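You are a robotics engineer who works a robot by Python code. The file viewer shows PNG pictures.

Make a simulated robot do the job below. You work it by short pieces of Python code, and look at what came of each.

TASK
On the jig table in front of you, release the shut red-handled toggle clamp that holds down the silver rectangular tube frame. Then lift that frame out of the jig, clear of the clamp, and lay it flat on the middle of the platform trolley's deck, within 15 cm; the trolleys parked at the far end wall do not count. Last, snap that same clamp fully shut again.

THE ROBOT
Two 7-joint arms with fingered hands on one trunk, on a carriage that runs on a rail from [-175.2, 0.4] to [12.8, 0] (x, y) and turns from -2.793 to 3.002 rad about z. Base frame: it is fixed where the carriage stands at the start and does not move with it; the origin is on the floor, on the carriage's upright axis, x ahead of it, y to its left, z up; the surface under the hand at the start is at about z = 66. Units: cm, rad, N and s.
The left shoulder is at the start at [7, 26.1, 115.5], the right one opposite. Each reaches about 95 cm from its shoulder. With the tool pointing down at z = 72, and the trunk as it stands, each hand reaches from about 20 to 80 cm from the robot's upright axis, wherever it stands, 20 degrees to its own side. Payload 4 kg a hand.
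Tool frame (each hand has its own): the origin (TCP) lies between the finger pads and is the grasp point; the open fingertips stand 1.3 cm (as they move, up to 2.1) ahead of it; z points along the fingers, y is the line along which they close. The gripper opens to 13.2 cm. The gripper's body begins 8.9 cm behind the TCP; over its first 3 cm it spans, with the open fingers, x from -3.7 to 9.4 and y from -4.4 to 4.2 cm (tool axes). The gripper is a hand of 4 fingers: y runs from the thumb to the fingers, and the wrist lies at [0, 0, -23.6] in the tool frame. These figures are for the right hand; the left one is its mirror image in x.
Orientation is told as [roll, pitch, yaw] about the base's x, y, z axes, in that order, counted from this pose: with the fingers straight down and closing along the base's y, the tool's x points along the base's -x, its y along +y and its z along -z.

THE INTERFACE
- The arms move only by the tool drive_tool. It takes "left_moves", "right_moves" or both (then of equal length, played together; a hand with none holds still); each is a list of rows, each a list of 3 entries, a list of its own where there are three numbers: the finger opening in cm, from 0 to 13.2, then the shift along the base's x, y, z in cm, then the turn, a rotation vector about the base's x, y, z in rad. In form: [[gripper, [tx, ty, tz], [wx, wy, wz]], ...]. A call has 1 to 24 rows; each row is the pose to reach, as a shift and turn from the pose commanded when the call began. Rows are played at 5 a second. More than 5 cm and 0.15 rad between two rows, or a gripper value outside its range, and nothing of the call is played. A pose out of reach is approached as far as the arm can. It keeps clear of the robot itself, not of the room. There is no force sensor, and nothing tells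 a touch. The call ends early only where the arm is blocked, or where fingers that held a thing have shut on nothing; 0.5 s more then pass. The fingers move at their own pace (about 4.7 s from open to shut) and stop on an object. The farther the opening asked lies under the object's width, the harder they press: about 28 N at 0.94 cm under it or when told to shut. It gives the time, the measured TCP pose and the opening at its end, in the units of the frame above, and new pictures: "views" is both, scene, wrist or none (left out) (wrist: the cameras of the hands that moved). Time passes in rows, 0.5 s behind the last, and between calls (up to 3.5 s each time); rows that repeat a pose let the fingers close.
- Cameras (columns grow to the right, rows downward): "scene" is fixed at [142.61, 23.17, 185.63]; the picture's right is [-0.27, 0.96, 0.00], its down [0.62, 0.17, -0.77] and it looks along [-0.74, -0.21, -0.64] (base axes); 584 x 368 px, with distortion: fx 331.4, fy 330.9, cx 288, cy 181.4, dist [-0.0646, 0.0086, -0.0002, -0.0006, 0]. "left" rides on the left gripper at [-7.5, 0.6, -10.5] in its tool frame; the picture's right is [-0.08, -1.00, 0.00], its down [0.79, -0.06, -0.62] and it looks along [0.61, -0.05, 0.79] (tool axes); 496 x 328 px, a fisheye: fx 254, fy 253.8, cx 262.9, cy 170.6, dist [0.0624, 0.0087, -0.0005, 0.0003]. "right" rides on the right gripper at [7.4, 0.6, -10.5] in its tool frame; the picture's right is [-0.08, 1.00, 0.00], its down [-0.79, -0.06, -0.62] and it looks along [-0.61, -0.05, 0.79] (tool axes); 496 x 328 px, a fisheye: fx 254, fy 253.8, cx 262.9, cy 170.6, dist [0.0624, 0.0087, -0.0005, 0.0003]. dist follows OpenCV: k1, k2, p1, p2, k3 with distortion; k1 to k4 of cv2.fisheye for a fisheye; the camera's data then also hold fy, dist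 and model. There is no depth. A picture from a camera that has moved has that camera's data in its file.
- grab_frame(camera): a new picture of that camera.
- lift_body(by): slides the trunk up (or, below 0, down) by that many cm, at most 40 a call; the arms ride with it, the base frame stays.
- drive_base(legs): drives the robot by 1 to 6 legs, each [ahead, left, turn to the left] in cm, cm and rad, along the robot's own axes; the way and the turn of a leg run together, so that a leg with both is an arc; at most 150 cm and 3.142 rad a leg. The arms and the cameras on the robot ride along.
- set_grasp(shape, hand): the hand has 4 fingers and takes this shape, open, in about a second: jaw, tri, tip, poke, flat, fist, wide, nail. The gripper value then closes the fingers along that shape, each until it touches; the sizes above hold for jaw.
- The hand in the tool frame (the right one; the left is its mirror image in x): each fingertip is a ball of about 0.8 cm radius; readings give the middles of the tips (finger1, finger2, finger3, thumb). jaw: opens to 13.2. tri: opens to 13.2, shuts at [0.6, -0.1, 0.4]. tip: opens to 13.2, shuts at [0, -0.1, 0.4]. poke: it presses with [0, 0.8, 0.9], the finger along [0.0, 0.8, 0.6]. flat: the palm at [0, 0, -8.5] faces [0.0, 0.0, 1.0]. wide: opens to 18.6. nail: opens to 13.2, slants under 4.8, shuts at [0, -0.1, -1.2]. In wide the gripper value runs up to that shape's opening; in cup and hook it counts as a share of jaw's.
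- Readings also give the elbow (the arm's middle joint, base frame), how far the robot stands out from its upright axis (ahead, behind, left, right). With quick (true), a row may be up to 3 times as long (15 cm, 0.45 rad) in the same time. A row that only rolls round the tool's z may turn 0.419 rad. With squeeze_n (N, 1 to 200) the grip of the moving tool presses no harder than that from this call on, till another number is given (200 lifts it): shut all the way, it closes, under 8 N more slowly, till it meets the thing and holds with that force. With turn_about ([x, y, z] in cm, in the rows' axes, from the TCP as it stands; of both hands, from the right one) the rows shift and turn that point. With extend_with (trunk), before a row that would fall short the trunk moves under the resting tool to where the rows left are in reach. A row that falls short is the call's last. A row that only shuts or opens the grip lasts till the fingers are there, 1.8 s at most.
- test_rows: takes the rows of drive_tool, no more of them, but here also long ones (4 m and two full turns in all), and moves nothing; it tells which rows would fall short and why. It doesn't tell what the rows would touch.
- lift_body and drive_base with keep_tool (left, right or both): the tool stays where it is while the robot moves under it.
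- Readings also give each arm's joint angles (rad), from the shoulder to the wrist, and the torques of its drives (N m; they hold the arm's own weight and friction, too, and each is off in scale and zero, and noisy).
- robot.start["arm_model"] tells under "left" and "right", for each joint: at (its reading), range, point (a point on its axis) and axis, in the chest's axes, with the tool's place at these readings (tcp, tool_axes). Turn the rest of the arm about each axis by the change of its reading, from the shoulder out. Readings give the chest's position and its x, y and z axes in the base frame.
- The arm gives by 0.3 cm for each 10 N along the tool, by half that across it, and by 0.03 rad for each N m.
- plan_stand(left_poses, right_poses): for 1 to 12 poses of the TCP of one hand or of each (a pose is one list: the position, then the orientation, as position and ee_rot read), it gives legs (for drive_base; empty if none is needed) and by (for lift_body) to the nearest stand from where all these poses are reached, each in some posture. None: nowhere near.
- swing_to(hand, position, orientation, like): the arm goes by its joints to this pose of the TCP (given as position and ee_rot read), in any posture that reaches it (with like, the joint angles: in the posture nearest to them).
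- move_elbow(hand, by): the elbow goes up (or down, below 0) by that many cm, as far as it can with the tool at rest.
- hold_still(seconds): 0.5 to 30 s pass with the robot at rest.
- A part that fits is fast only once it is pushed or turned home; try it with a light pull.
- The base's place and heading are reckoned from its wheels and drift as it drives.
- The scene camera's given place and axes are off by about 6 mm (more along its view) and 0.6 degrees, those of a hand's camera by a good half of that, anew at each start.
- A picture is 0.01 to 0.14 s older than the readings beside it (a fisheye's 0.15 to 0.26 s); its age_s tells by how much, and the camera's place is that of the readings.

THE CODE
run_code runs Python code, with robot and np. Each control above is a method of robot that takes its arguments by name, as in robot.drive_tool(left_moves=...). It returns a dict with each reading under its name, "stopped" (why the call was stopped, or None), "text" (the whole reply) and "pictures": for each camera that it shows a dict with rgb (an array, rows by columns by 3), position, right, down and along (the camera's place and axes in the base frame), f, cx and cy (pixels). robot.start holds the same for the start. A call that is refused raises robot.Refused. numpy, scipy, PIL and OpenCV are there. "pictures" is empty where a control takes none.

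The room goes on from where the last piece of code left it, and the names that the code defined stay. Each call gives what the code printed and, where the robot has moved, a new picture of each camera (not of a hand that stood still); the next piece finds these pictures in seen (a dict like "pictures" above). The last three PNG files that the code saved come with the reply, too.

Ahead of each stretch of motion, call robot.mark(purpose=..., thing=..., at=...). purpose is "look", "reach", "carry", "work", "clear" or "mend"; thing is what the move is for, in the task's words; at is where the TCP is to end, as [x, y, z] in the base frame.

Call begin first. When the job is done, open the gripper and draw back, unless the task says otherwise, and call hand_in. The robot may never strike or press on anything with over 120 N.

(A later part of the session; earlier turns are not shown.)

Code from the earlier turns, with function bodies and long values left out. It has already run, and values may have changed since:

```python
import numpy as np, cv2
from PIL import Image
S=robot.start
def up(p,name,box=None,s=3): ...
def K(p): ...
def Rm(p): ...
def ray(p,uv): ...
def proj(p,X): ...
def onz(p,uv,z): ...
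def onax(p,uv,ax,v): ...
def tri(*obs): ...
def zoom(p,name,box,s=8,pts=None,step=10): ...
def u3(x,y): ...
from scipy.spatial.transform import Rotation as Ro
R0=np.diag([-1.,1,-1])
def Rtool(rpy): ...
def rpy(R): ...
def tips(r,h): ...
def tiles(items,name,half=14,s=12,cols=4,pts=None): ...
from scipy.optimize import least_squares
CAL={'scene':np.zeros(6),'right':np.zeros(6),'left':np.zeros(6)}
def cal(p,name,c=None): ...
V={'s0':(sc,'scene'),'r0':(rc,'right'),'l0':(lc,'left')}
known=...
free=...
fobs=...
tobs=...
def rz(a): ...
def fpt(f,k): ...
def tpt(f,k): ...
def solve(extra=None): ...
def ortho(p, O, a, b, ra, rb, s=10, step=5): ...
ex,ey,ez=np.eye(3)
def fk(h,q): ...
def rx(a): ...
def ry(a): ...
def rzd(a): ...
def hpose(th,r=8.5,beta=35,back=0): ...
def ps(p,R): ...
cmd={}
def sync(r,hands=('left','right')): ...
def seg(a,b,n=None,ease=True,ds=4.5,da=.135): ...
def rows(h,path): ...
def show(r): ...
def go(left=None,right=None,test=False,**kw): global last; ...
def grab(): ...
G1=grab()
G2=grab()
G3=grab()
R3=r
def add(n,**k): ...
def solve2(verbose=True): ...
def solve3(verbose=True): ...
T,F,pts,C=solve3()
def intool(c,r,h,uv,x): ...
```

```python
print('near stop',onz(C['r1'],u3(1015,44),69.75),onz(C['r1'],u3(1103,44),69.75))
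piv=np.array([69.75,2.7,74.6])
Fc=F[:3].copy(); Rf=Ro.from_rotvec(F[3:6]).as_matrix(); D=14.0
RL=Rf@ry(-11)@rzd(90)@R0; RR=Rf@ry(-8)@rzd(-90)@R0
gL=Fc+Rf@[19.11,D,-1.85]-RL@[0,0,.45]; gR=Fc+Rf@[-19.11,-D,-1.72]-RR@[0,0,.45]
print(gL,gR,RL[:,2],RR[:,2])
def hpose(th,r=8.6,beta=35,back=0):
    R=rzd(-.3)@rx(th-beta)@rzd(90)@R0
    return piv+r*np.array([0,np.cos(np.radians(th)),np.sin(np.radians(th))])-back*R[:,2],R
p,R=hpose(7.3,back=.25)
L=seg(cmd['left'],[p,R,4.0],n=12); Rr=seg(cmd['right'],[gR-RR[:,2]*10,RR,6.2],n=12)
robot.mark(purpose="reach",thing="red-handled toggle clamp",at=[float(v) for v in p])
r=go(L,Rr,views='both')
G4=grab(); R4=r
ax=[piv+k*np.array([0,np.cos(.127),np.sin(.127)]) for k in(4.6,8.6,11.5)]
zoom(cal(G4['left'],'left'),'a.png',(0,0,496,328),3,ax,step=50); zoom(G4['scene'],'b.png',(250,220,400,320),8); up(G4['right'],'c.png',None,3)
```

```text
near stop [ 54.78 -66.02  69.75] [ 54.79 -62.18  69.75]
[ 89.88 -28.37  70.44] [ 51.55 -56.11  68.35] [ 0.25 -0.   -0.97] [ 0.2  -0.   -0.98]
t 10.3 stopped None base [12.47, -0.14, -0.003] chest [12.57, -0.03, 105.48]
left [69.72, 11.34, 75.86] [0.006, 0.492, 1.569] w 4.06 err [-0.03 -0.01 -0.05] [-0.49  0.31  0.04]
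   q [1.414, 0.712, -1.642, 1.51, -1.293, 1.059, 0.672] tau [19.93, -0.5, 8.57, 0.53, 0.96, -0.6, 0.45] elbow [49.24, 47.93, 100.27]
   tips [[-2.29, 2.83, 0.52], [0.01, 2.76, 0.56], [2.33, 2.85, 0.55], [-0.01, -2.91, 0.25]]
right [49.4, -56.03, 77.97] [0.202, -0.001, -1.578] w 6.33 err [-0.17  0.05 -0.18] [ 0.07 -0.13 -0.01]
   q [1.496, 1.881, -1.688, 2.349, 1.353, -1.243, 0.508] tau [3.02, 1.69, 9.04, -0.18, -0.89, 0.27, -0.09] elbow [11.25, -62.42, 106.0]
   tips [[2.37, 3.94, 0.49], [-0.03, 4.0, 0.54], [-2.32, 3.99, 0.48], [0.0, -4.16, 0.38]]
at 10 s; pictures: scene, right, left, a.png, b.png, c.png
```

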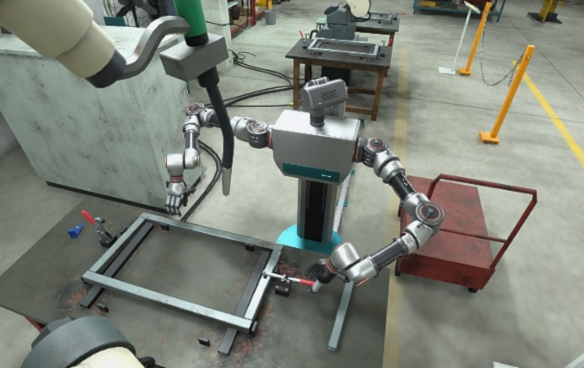

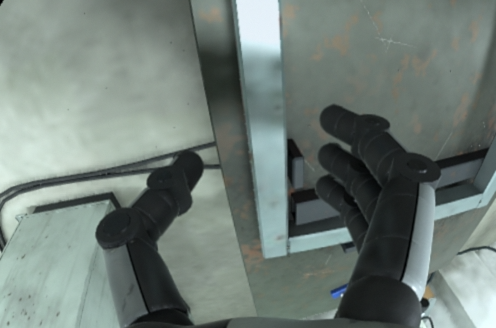

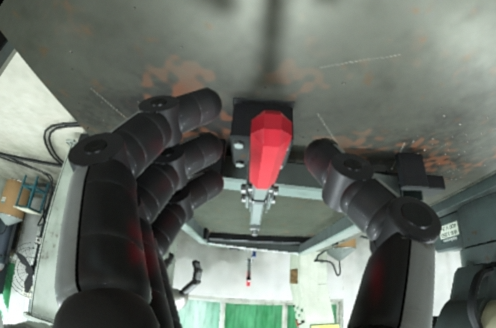

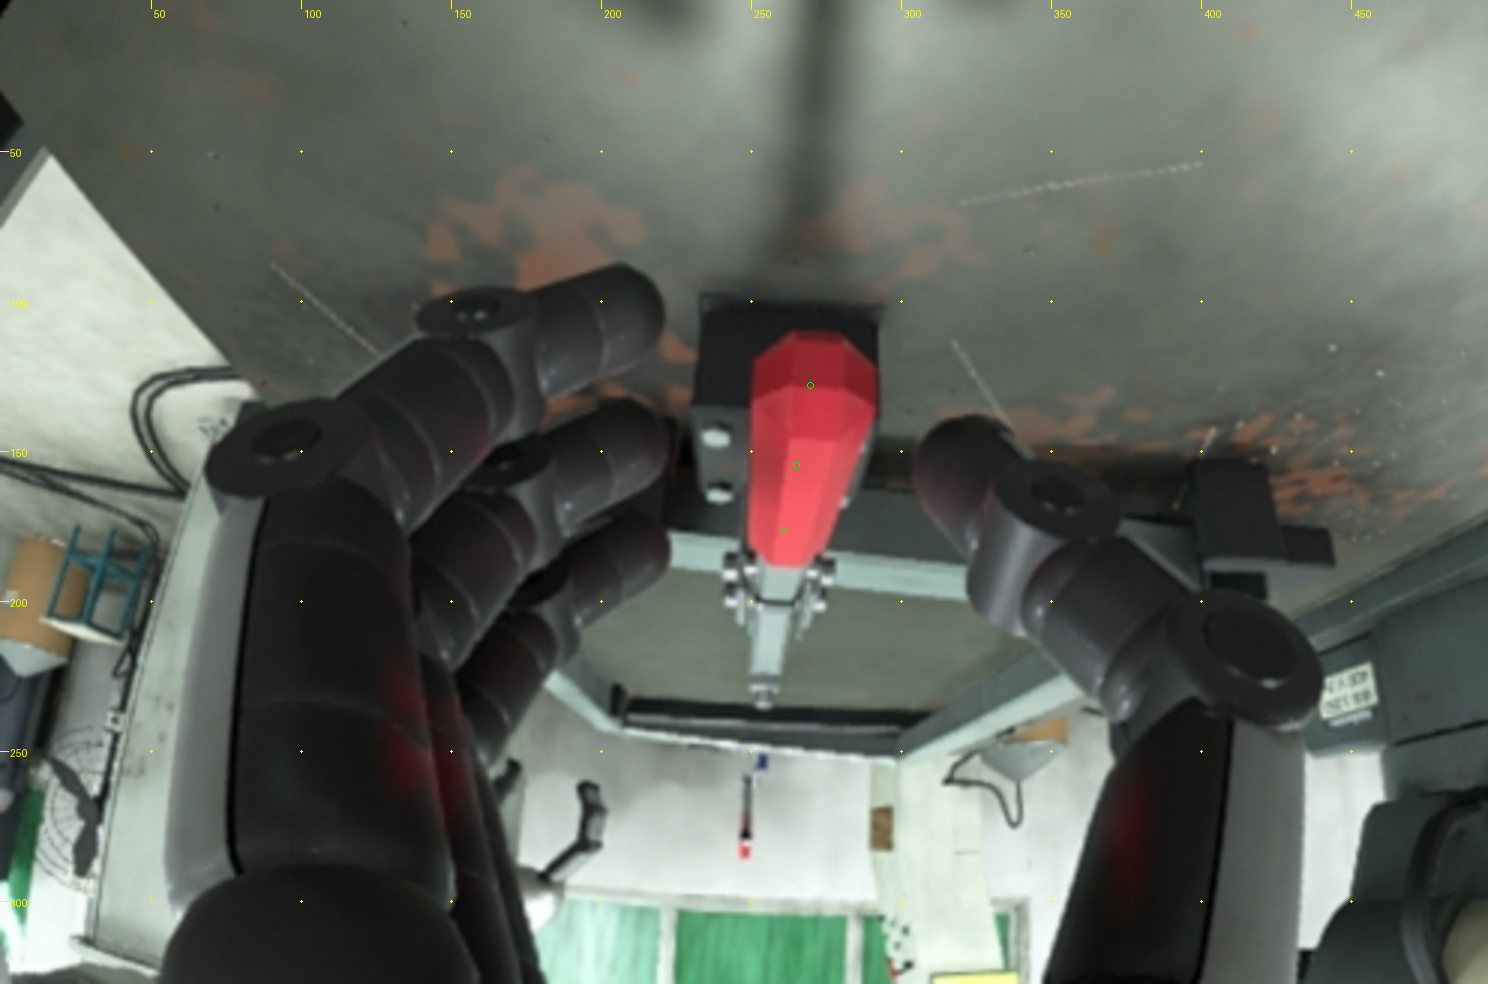

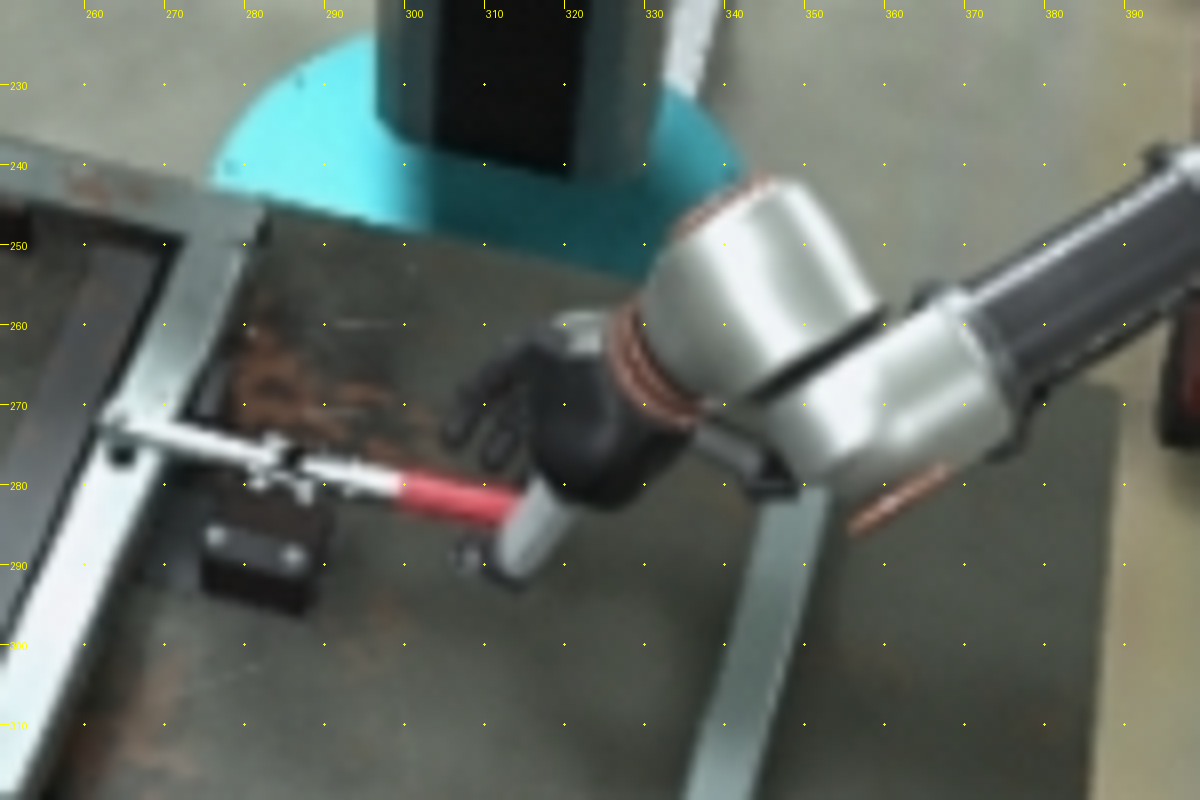

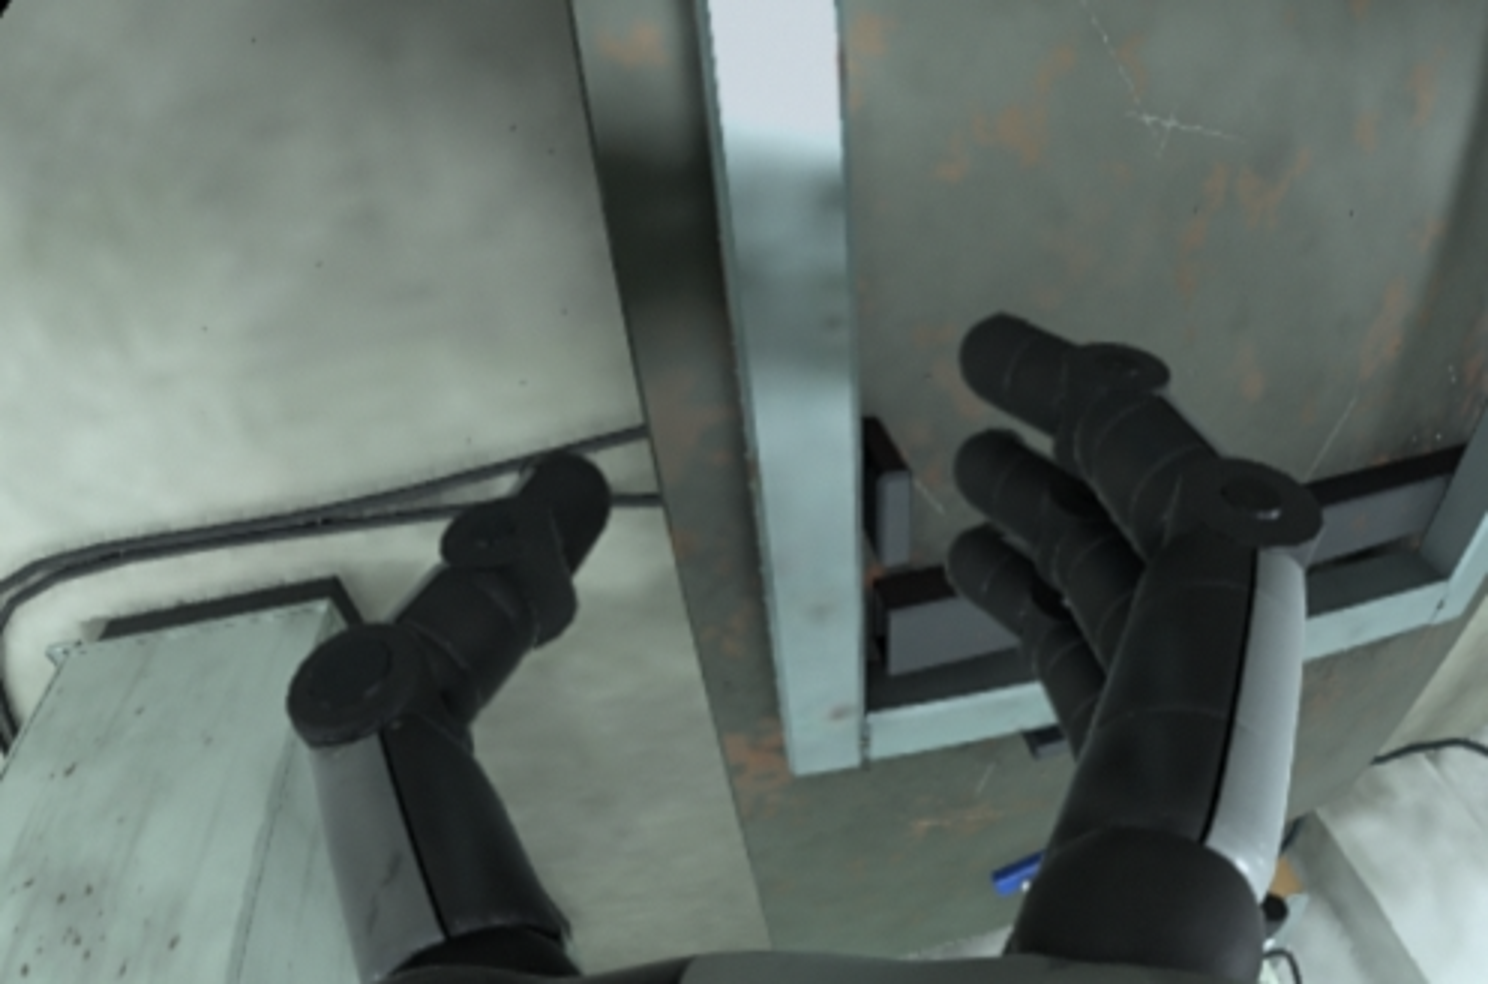

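```python
p,R,_=cmd['left']
r=go([[p,R,0.0]],views='both')
G5=grab(); R5=r
zoom(cal(G5['left'],'left'),'a.png',(130,50,400,260),5,ax,step=50); zoom(G5['scene'],'b.png',(250,220,400,320),8)
```

```text
t 12.9 stopped None base [12.47, -0.14, -0.003] chest [12.59, -0.03, 105.48]
left [69.79, 11.14, 75.69] [0.006, 0.485, 1.566] w 1.06 err [ 0.04 -0.21 -0.22] [-0.09  0.3  -0.13]
   q [1.415, 0.709, -1.644, 1.51, -1.297, 1.061, 0.674] tau [21.08, -0.39, 9.47, 0.26, 1.26, -0.58, 0.46] elbow [49.21, 48.02, 100.61]
   tips [[-2.25, 0.58, 0.48], [-0.01, 1.19, 0.57], [2.31, 1.23, 0.48], [-0.01, -1.54, 0.37]]
right [49.43, -56.06, 77.98] [0.203, -0.002, -1.576] w 6.33 err [-0.14  0.02 -0.17] [ 0.02 -0.19  0.1 ]
   q [1.496, 1.881, -1.686, 2.347, 1.356, -1.243, 0.504] tau [2.4, 1.3, 8.74, 0.09, -1.03, 0.23, -0.11] elbow [11.25, -62.42, 106.0]
   tips [[2.37, 3.94, 0.49], [-0.03, 4.0, 0.54], [-2.32, 3.99, 0.48], [0.0, -4.16, 0.38]]
at 13 s; pictures: scene, left, a.png, b.png
```

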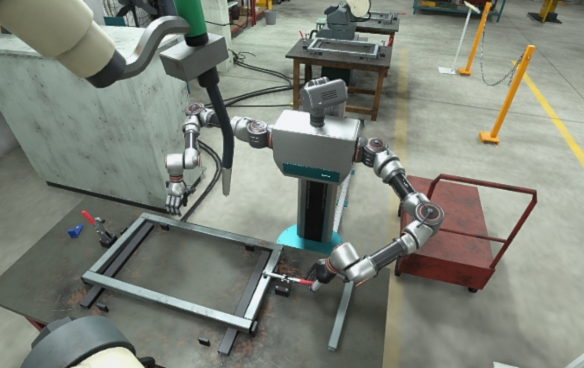

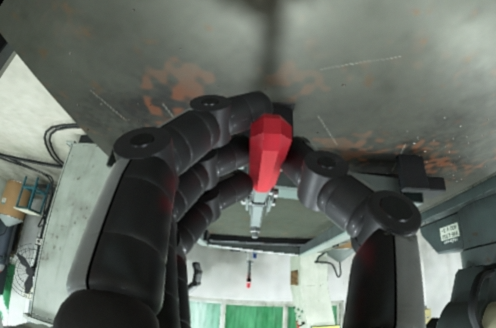

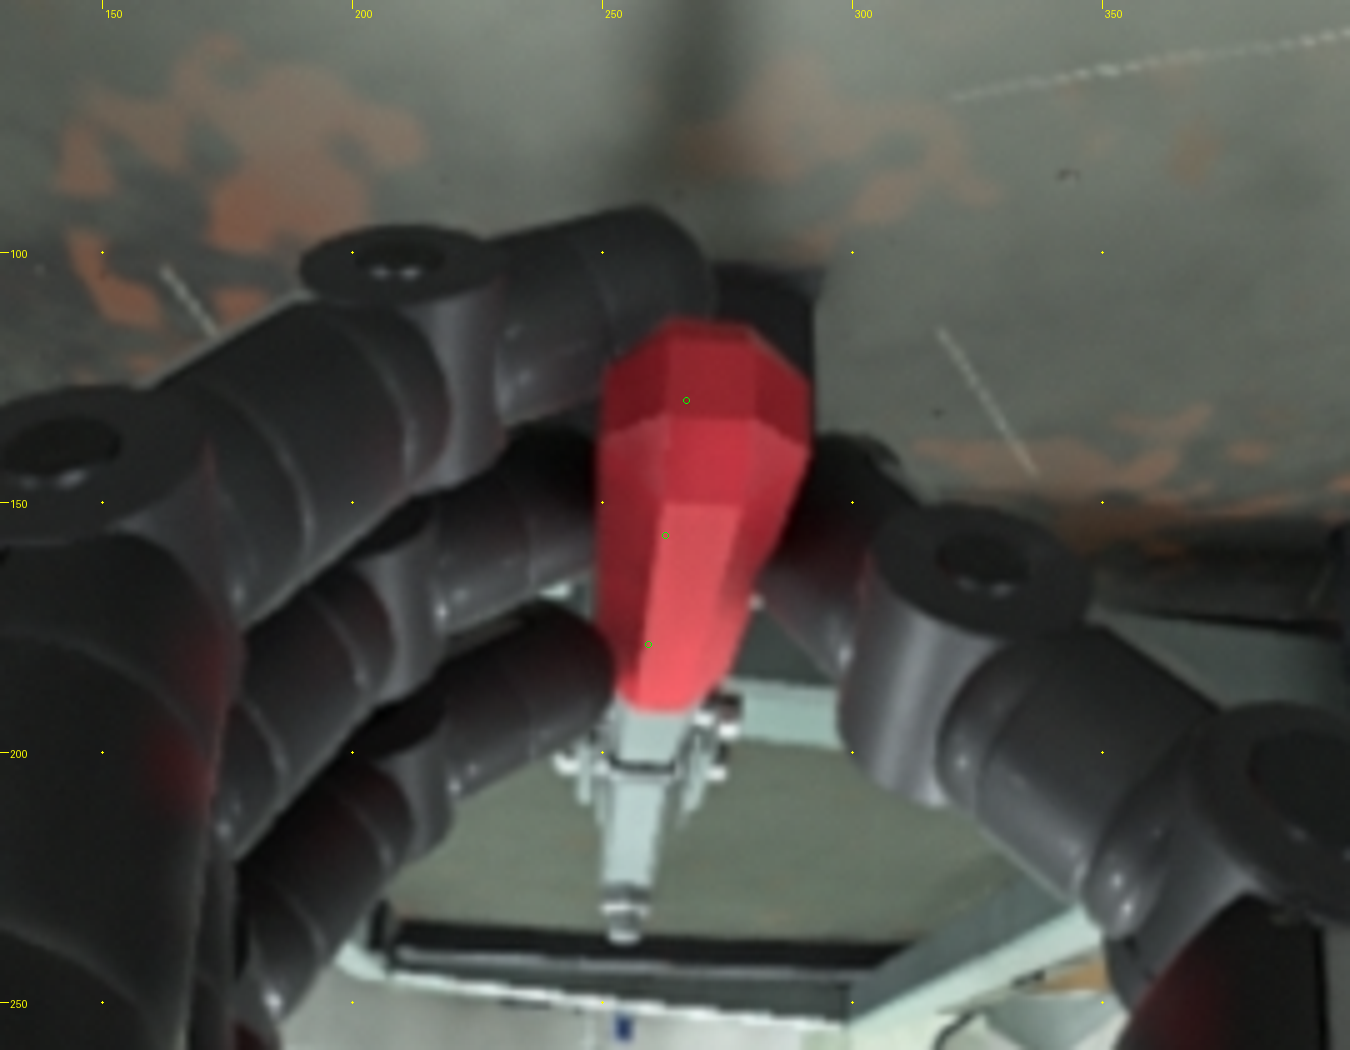

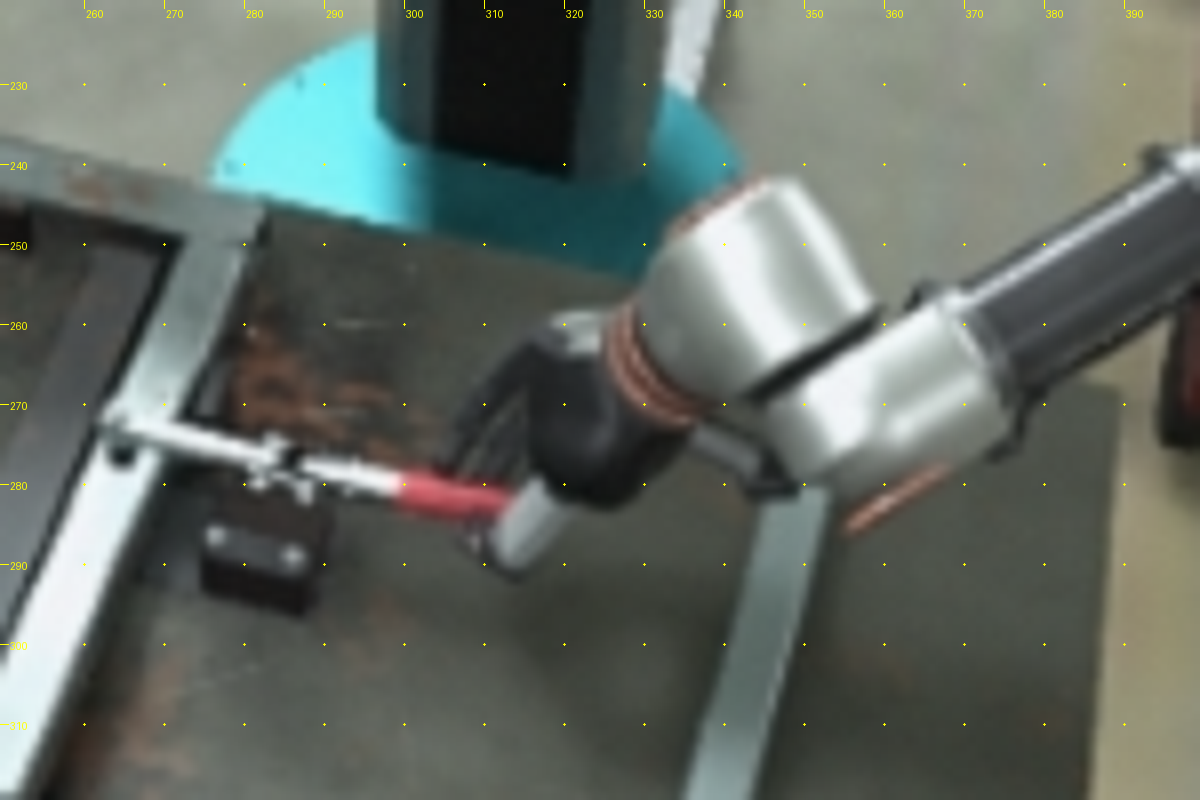

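```python
robot.mark(purpose="work",thing="red-handled toggle clamp",at=[float(v) for v in hpose(65,back=.1)[0]])
L=[[*hpose(t,back=.1),0.0] for t in (10,13,17,21,25,30,35,40,45)]
r=go(L,views='both')
G6=grab(); R6=r
def hax(t): return [piv+k*np.array([0,np.cos(np.radians(t)),np.sin(np.radians(t))]) for k in(4.6,8.6,11.5)]
zoom(cal(G6['left'],'left'),'a.png',(130,50,400,328),4,hax(45),step=50); zoom(cal(G6['scene'],'scene'),'b.png',(240,190,390,310),8,hax(45))
```

```text
t 15.0 stopped None base [12.47, -0.14, -0.003] chest [12.59, -0.06, 105.48]
left [69.78, 8.8, 80.57] [-0.003, -0.171, 1.563] w 1.06 err [ 0.03  0.04 -0.21] [-0.2  -0.17 -0.18]
   q [1.716, 0.3, -1.834, 1.365, -1.478, 1.531, 1.031] tau [23.17, -2.17, 8.41, -2.17, 0.95, -0.01, 0.56] elbow [55.57, 34.47, 110.02]
   tips [[-2.37, 0.62, 0.51], [-0.01, 1.19, 0.57], [2.31, 1.23, 0.48], [-0.01, -1.54, 0.37]]
right [49.43, -56.08, 77.96] [0.203, -0.002, -1.574] w 6.33 err [-0.14 -0.   -0.19] [ 0.02 -0.19  0.21]
   q [1.496, 1.881, -1.686, 2.347, 1.356, -1.244, 0.504] tau [2.57, 1.78, 8.79, -0.13, -0.92, 0.32, -0.1] elbow [11.37, -62.54, 105.99]
   tips [[2.37, 3.94, 0.49], [-0.03, 4.0, 0.54], [-2.32, 3.99, 0.48], [0.0, -4.16, 0.38]]
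at 15 s; pictures: scene, left, a.png, b.png
```

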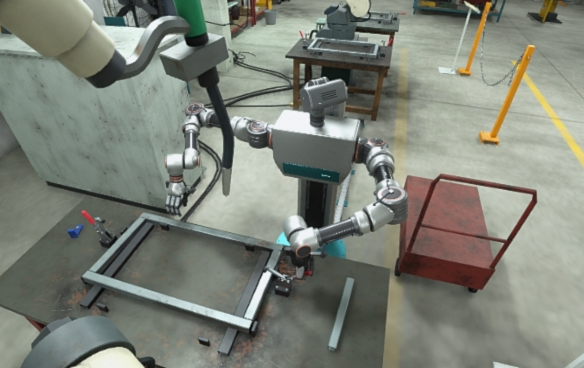

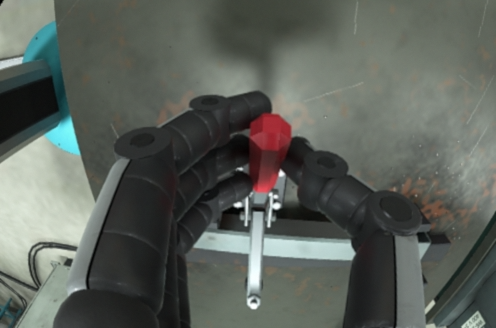

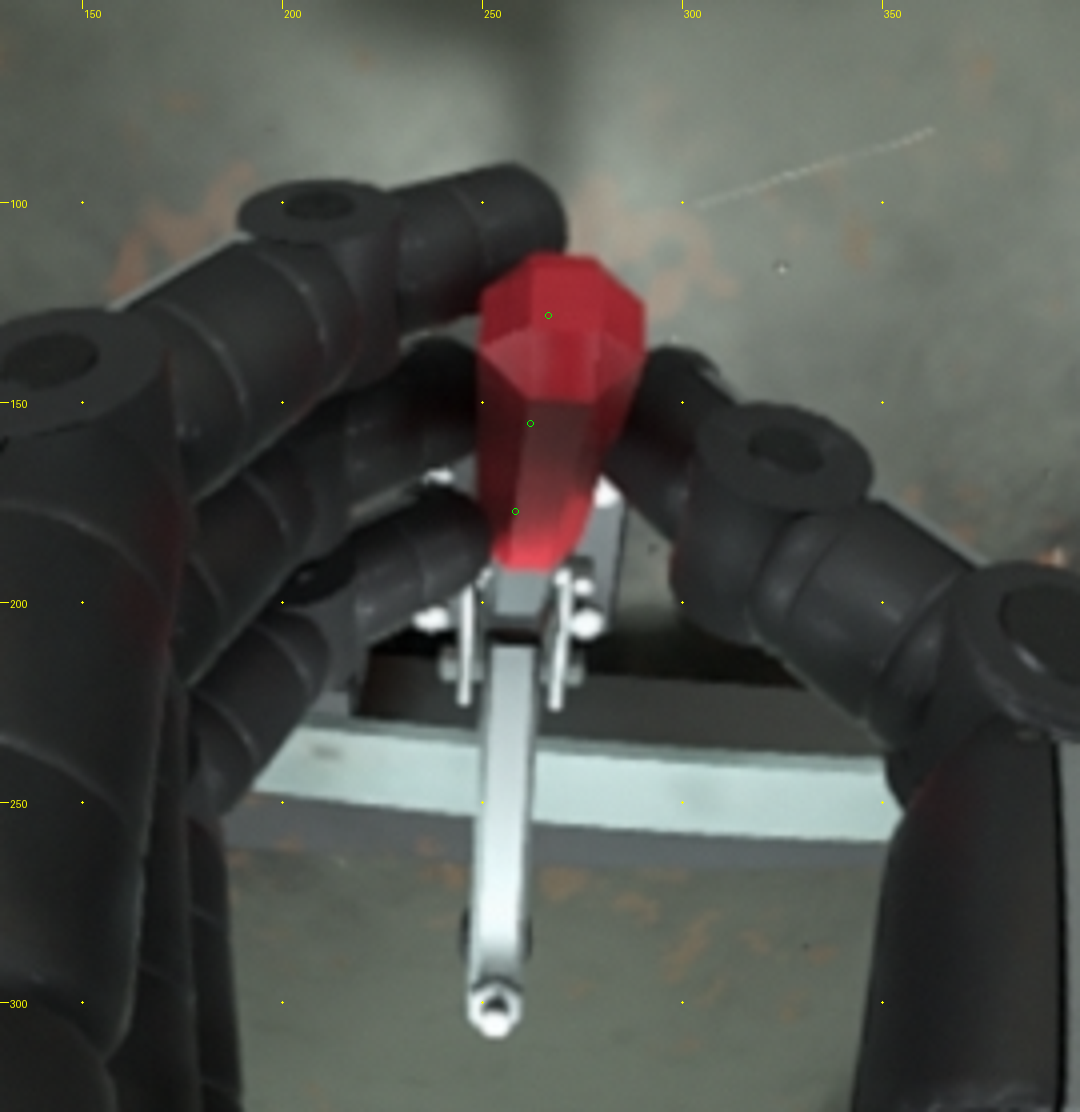

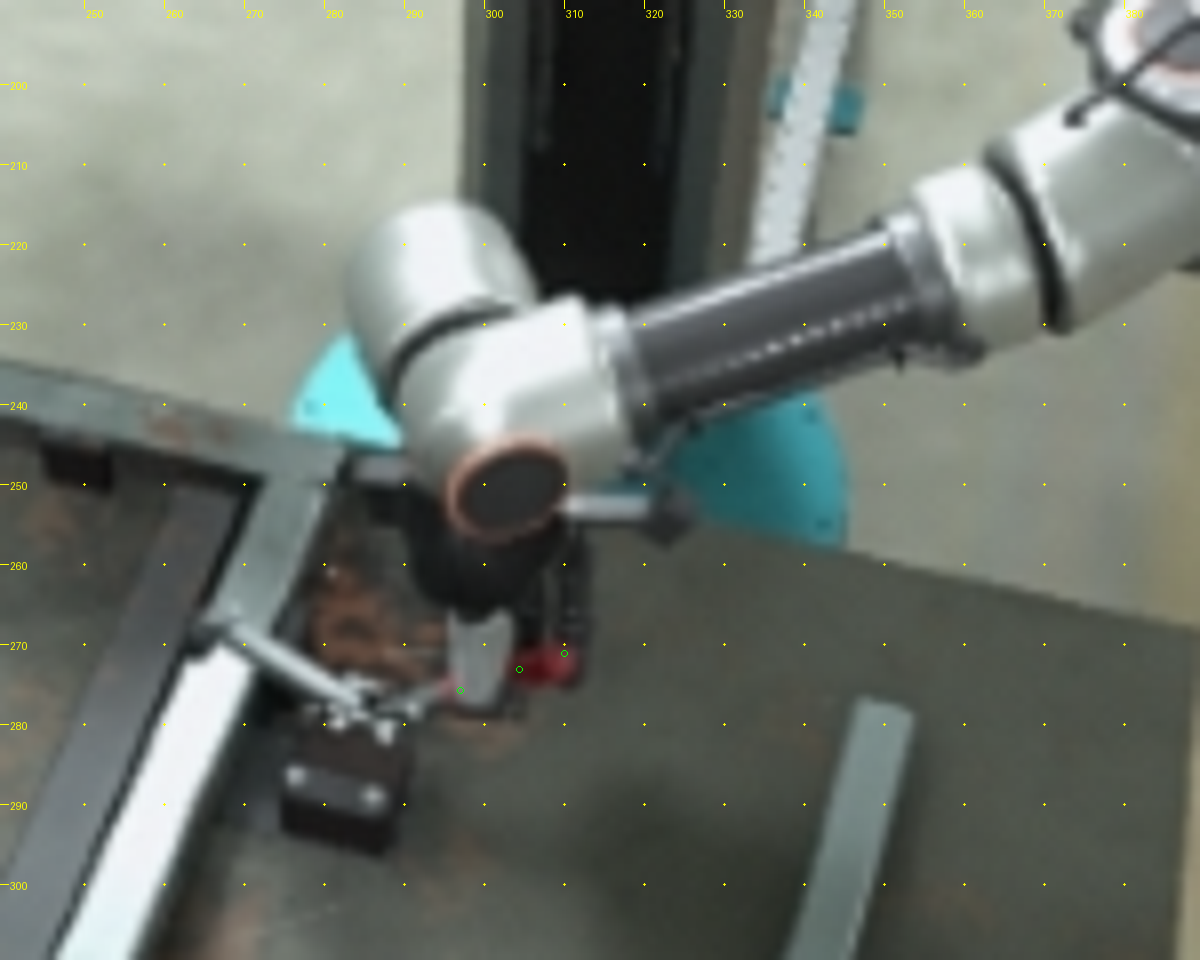

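```python
L=[[*hpose(t,back=.1),0.0] for t in (49,54,58,61.5,64,66)]
r=go(L,views='both')
G7=grab(); R7=r
tw=[[69.75,1.75,82.33],[69.75,-2.85,81.9]]
zoom(cal(G7['left'],'left'),'a.png',(130,50,400,328),4,hax(65)+tw,step=50); zoom(cal(G7['scene'],'scene'),'b.png',(220,190,370,310),8,hax(65)+tw)
```

```text
t 16.6 stopped None base [12.47, -0.14, -0.003] chest [12.55, -0.04, 105.48]
left [69.75, 6.12, 82.41] [-0.001, -0.536, 1.566] w 1.11 err [ 0.   -0.03 -0.13] [-0.29 -0.05 -0.  ]
   q [1.758, -0.002, -1.946, 1.115, -1.499, 1.791, 1.037] tau [23.68, -0.87, 6.77, -3.79, 0.01, -0.16, 0.57] elbow [56.44, 22.89, 111.19]
   tips [[-2.37, 0.62, 0.51], [-0.01, 1.19, 0.57], [2.31, 1.23, 0.48], [-0.01, -1.54, 0.37]]
right [49.39, -56.07, 77.98] [0.203, -0.002, -1.576] w 6.33 err [-0.18  0.01 -0.17] [ 0.02 -0.19  0.1 ]
   q [1.496, 1.881, -1.686, 2.347, 1.356, -1.244, 0.504] tau [3.02, 1.89, 8.66, 0.1, -0.92, 0.3, -0.14] elbow [11.23, -62.7, 105.81]
   tips [[2.37, 3.94, 0.49], [-0.03, 4.0, 0.54], [-2.32, 3.99, 0.48], [0.0, -4.16, 0.38]]
at 17 s; pictures: scene, left, a.png, b.png
```

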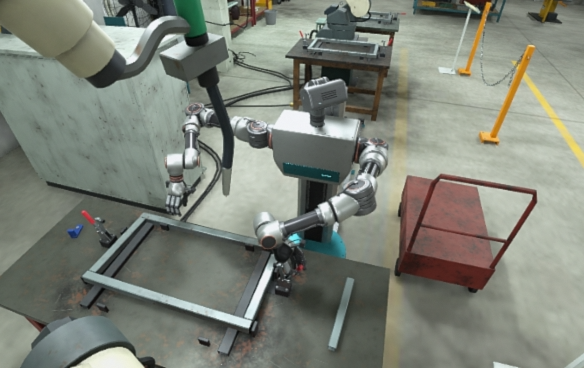

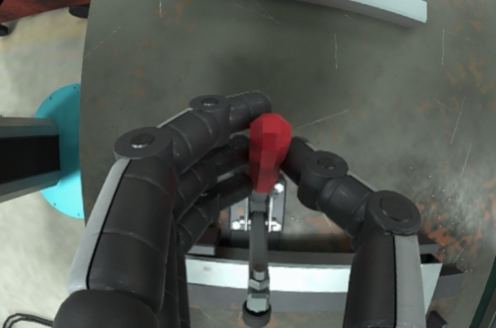

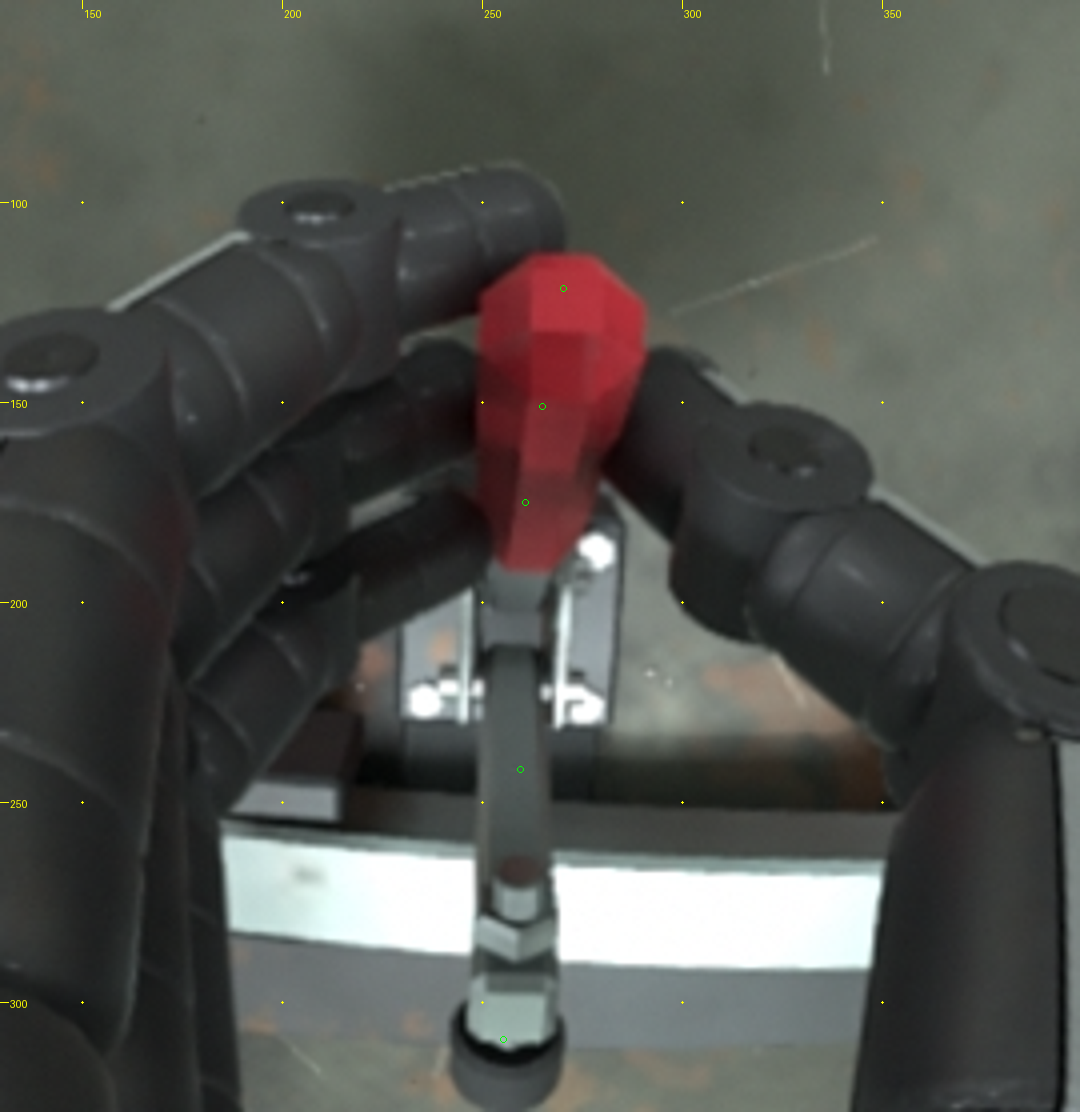

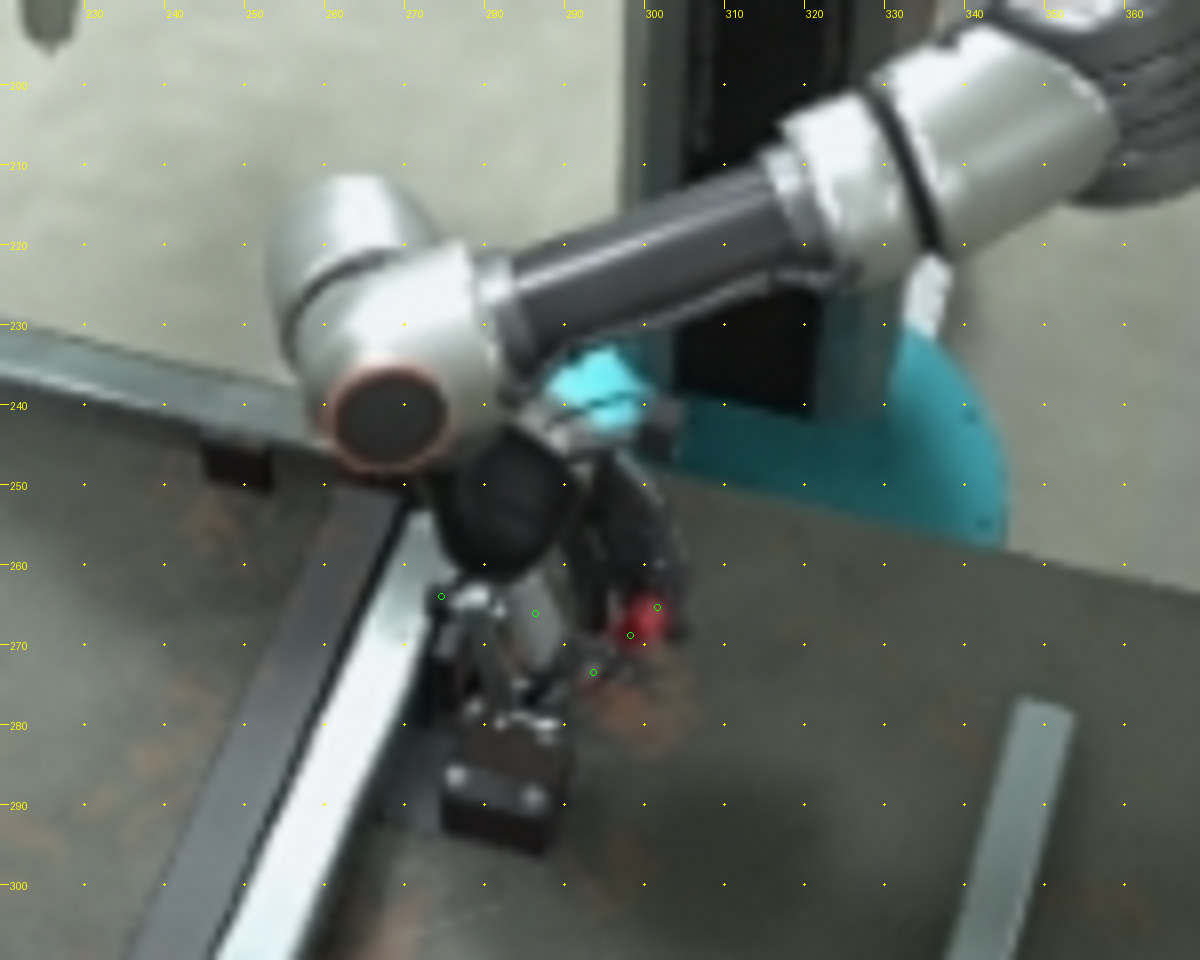

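```python
c=cal(G7['left'],'left')
def spin_at(a,rel=(-7.53,1.85)):
    a=np.radians(a); y,z=rel; return np.array([69.75,.25+y*np.cos(a)+z*np.sin(a),74.5-y*np.sin(a)+z*np.cos(a)])
print([(a,proj(c,spin_at(a))[0].round(1)) for a in (70,75,80,85,88)],spin_at(87))
L=[[*hpose(t,back=.1),0.0] for t in (67.3,68.5)]
r=go(L,views='both')
G8=grab(); R8=r
c=cal(G8['left'],'left');print([(a,proj(c,spin_at(a))[0].round(1)) for a in (70,75,80,85,88)])
zoom(c,'a.png',(130,50,400,328),4,hax(68)+tw,step=50); zoom(cal(G8['scene'],'scene'),'b.png',(220,190,370,310),8,hax(68)+tw)
```

```text
[(70, array([257.3, 280. ])), (75, array([258. , 269.6])), (80, array([258.6, 258.2])), (85, array([259.3, 246. ])), (88, array([259.7, 238.4]))] [69.75  1.7  82.12]
t 17.2 stopped None base [12.47, -0.14, -0.003] chest [12.55, 0.03, 105.48]
left [69.78, 5.91, 82.51] [0.009, -0.581, 1.56] w 1.11 err [ 0.03  0.11 -0.17] [-0.21  0.43 -0.03]
   q [1.756, -0.04, -1.963, 1.073, -1.503, 1.824, 1.019] tau [24.46, -1.94, 7.4, -3.93, 0.1, -0.45, 0.5] elbow [56.02, 21.68, 111.12]
   tips [[-2.37, 0.62, 0.51], [-0.01, 1.19, 0.57], [2.31, 1.23, 0.48], [-0.01, -1.54, 0.37]]
right [49.43, -56.04, 78.07] [0.203, -0.002, -1.574] w 6.33 err [-0.14  0.04 -0.08] [ 0.02 -0.19  0.21]
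   q [1.496, 1.881, -1.686, 2.347, 1.356, -1.244, 0.504] tau [2.59, 1.54, 8.77, 0.23, -0.98, 0.28, -0.1] elbow [11.23, -62.7, 105.81]
   tips [[2.37, 3.94, 0.49], [-0.03, 4.0, 0.54], [-2.32, 3.99, 0.48], [0.0, -4.16, 0.38]]
[(70, array([257.4, 278.6])), (75, array([258. , 267.7])), (80, array([258.6, 255.9])), (85, array([259.2, 243.3])), (88, array([259.6, 235.5]))]
at 17 s; pictures: scene, a.png, b.png
```

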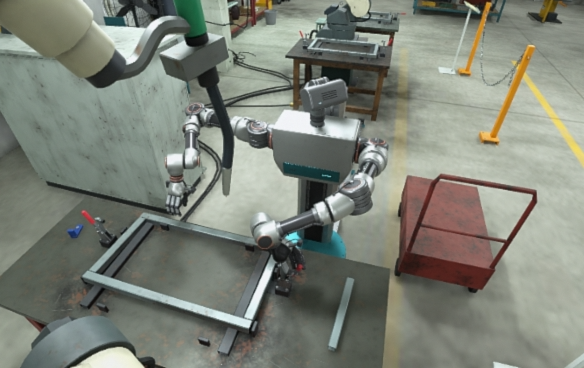

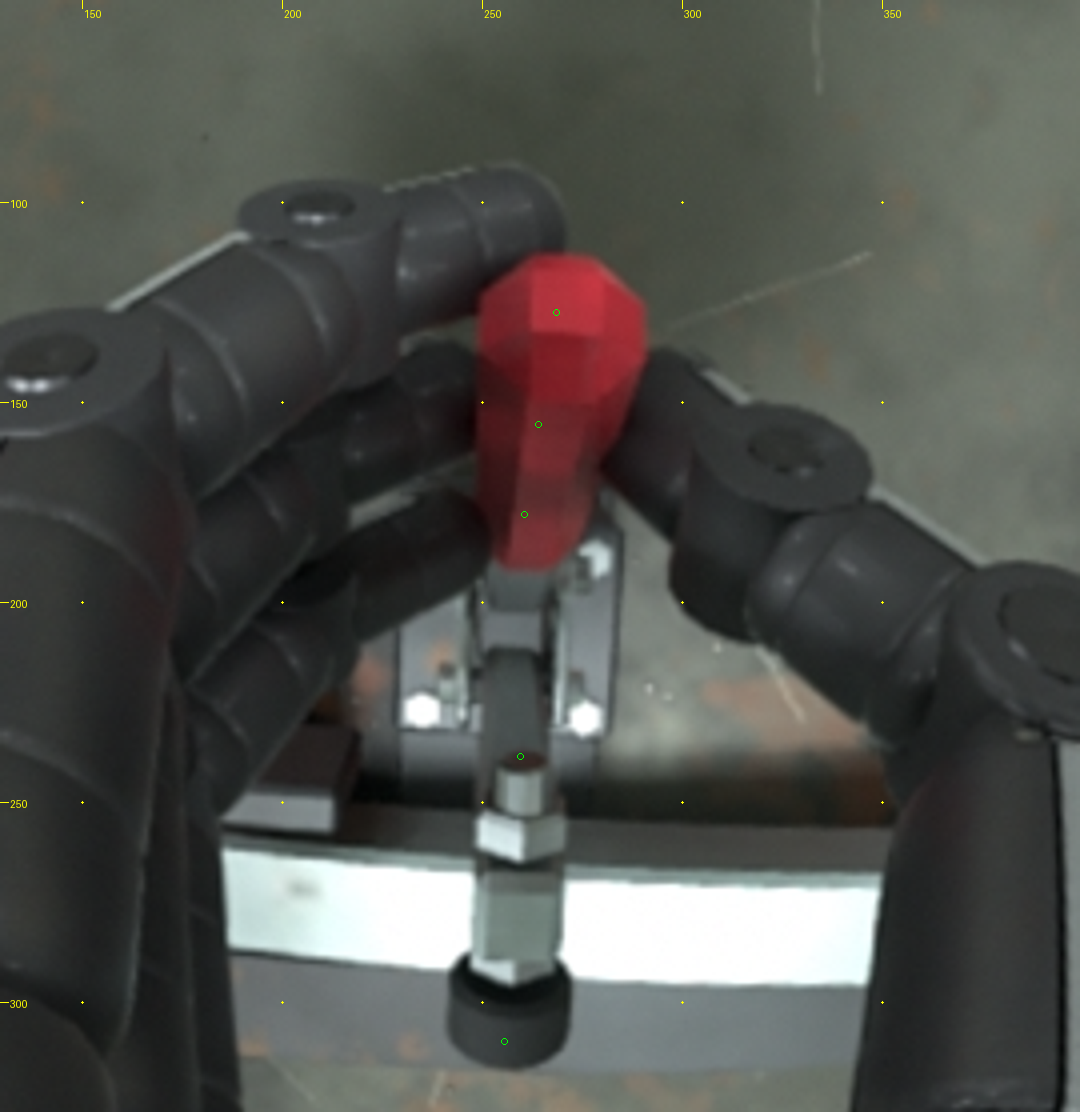

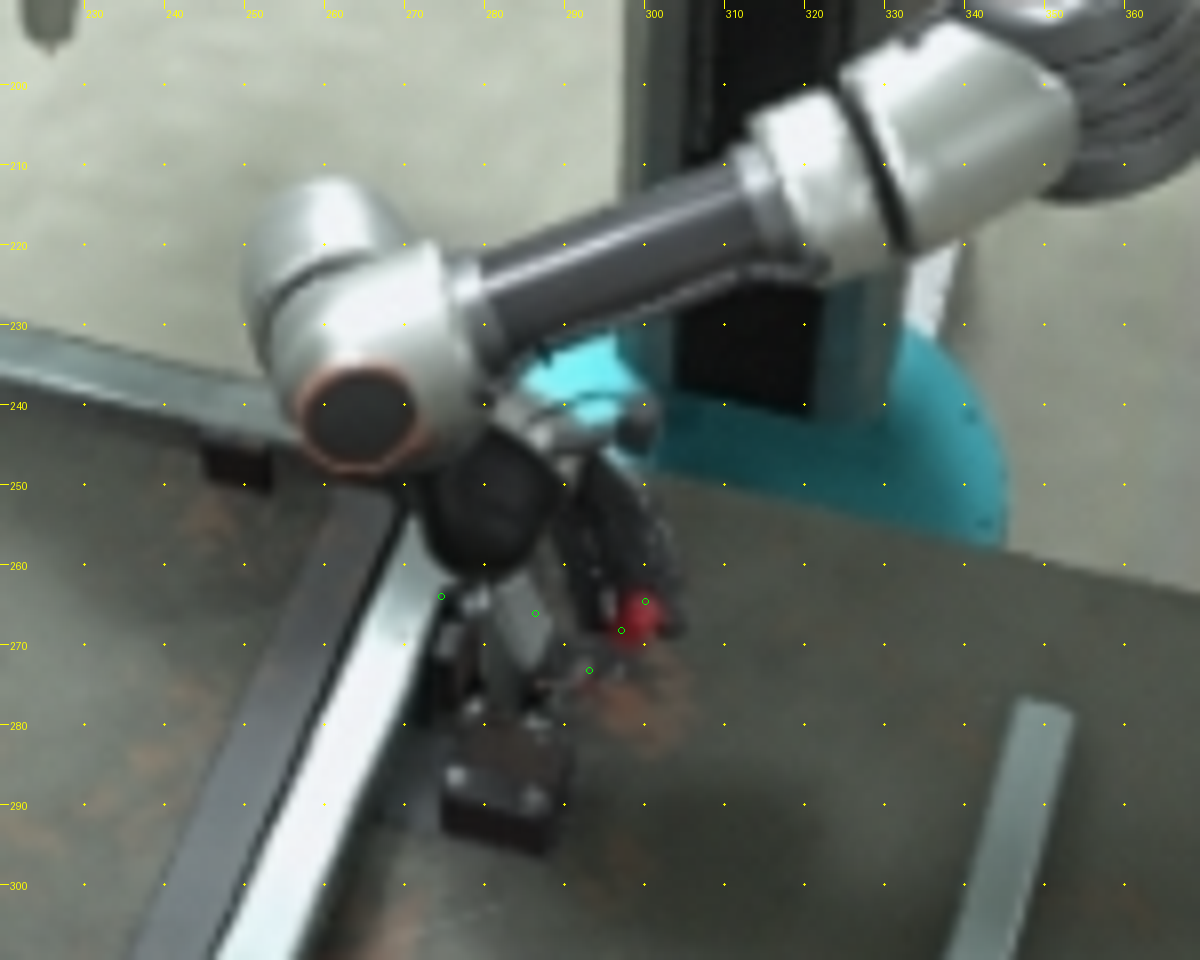

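```python
p,R,_=cmd['left']
tgt=np.array([69.9,-20,81.0])
L=[[p,R,6.2]]+seg([p,R,6.2],[tgt,RL,6.2],n=8)
go(L,test=True)
robot.mark(purpose="clear",thing="red-handled toggle clamp",at=[float(v) for v in tgt])
r=go(L[:1],views='both')
G9=grab(); R9=r
c=cal(G9['left'],'left')
zoom(c,'a.png',(130,50,400,328),4,hax(68)+tw,step=50)
```

```text
every row is in reach
left fingertips at the last pose, as now bent (base frame): [[69.4, -17.7, 80.2], [68.9, -20.0, 80.1], [68.8, -22.3, 80.1], [71.4, -20.0, 81.0]]
t 18.8 stopped None base [12.47, -0.14, -0.003] chest [12.57, -0.04, 105.48]
left [69.72, 5.81, 82.56] [0.006, -0.585, 1.562] w 6.13 err [-0.03  0.01 -0.12] [ 0.02  0.29 -0.01]
   q [1.756, -0.045, -1.963, 1.068, -1.504, 1.826, 1.021] tau [22.06, -0.03, 5.92, -2.95, 0.44, 0.25, 0.4] elbow [56.14, 21.78, 111.31]
   tips [[-2.24, 3.83, 0.48], [0.01, 3.77, 0.53], [2.25, 3.84, 0.53], [0.02, -4.02, 0.23]]
right [49.44, -56.02, 77.98] [0.203, -0.002, -1.576] w 6.33 err [-0.13  0.06 -0.17] [ 0.02 -0.19  0.1 ]
   q [1.496, 1.881, -1.686, 2.347, 1.356, -1.243, 0.504] tau [2.5, 1.58, 8.93, 0.06, -1.0, 0.27, -0.06] elbow [11.23, -62.7, 105.81]
   tips [[2.37, 3.94, 0.49], [-0.03, 4.0, 0.54], [-2.32, 3.99, 0.48], [0.0, -4.16, 0.38]]
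at 19 s; pictures: scene, left, a.png
```

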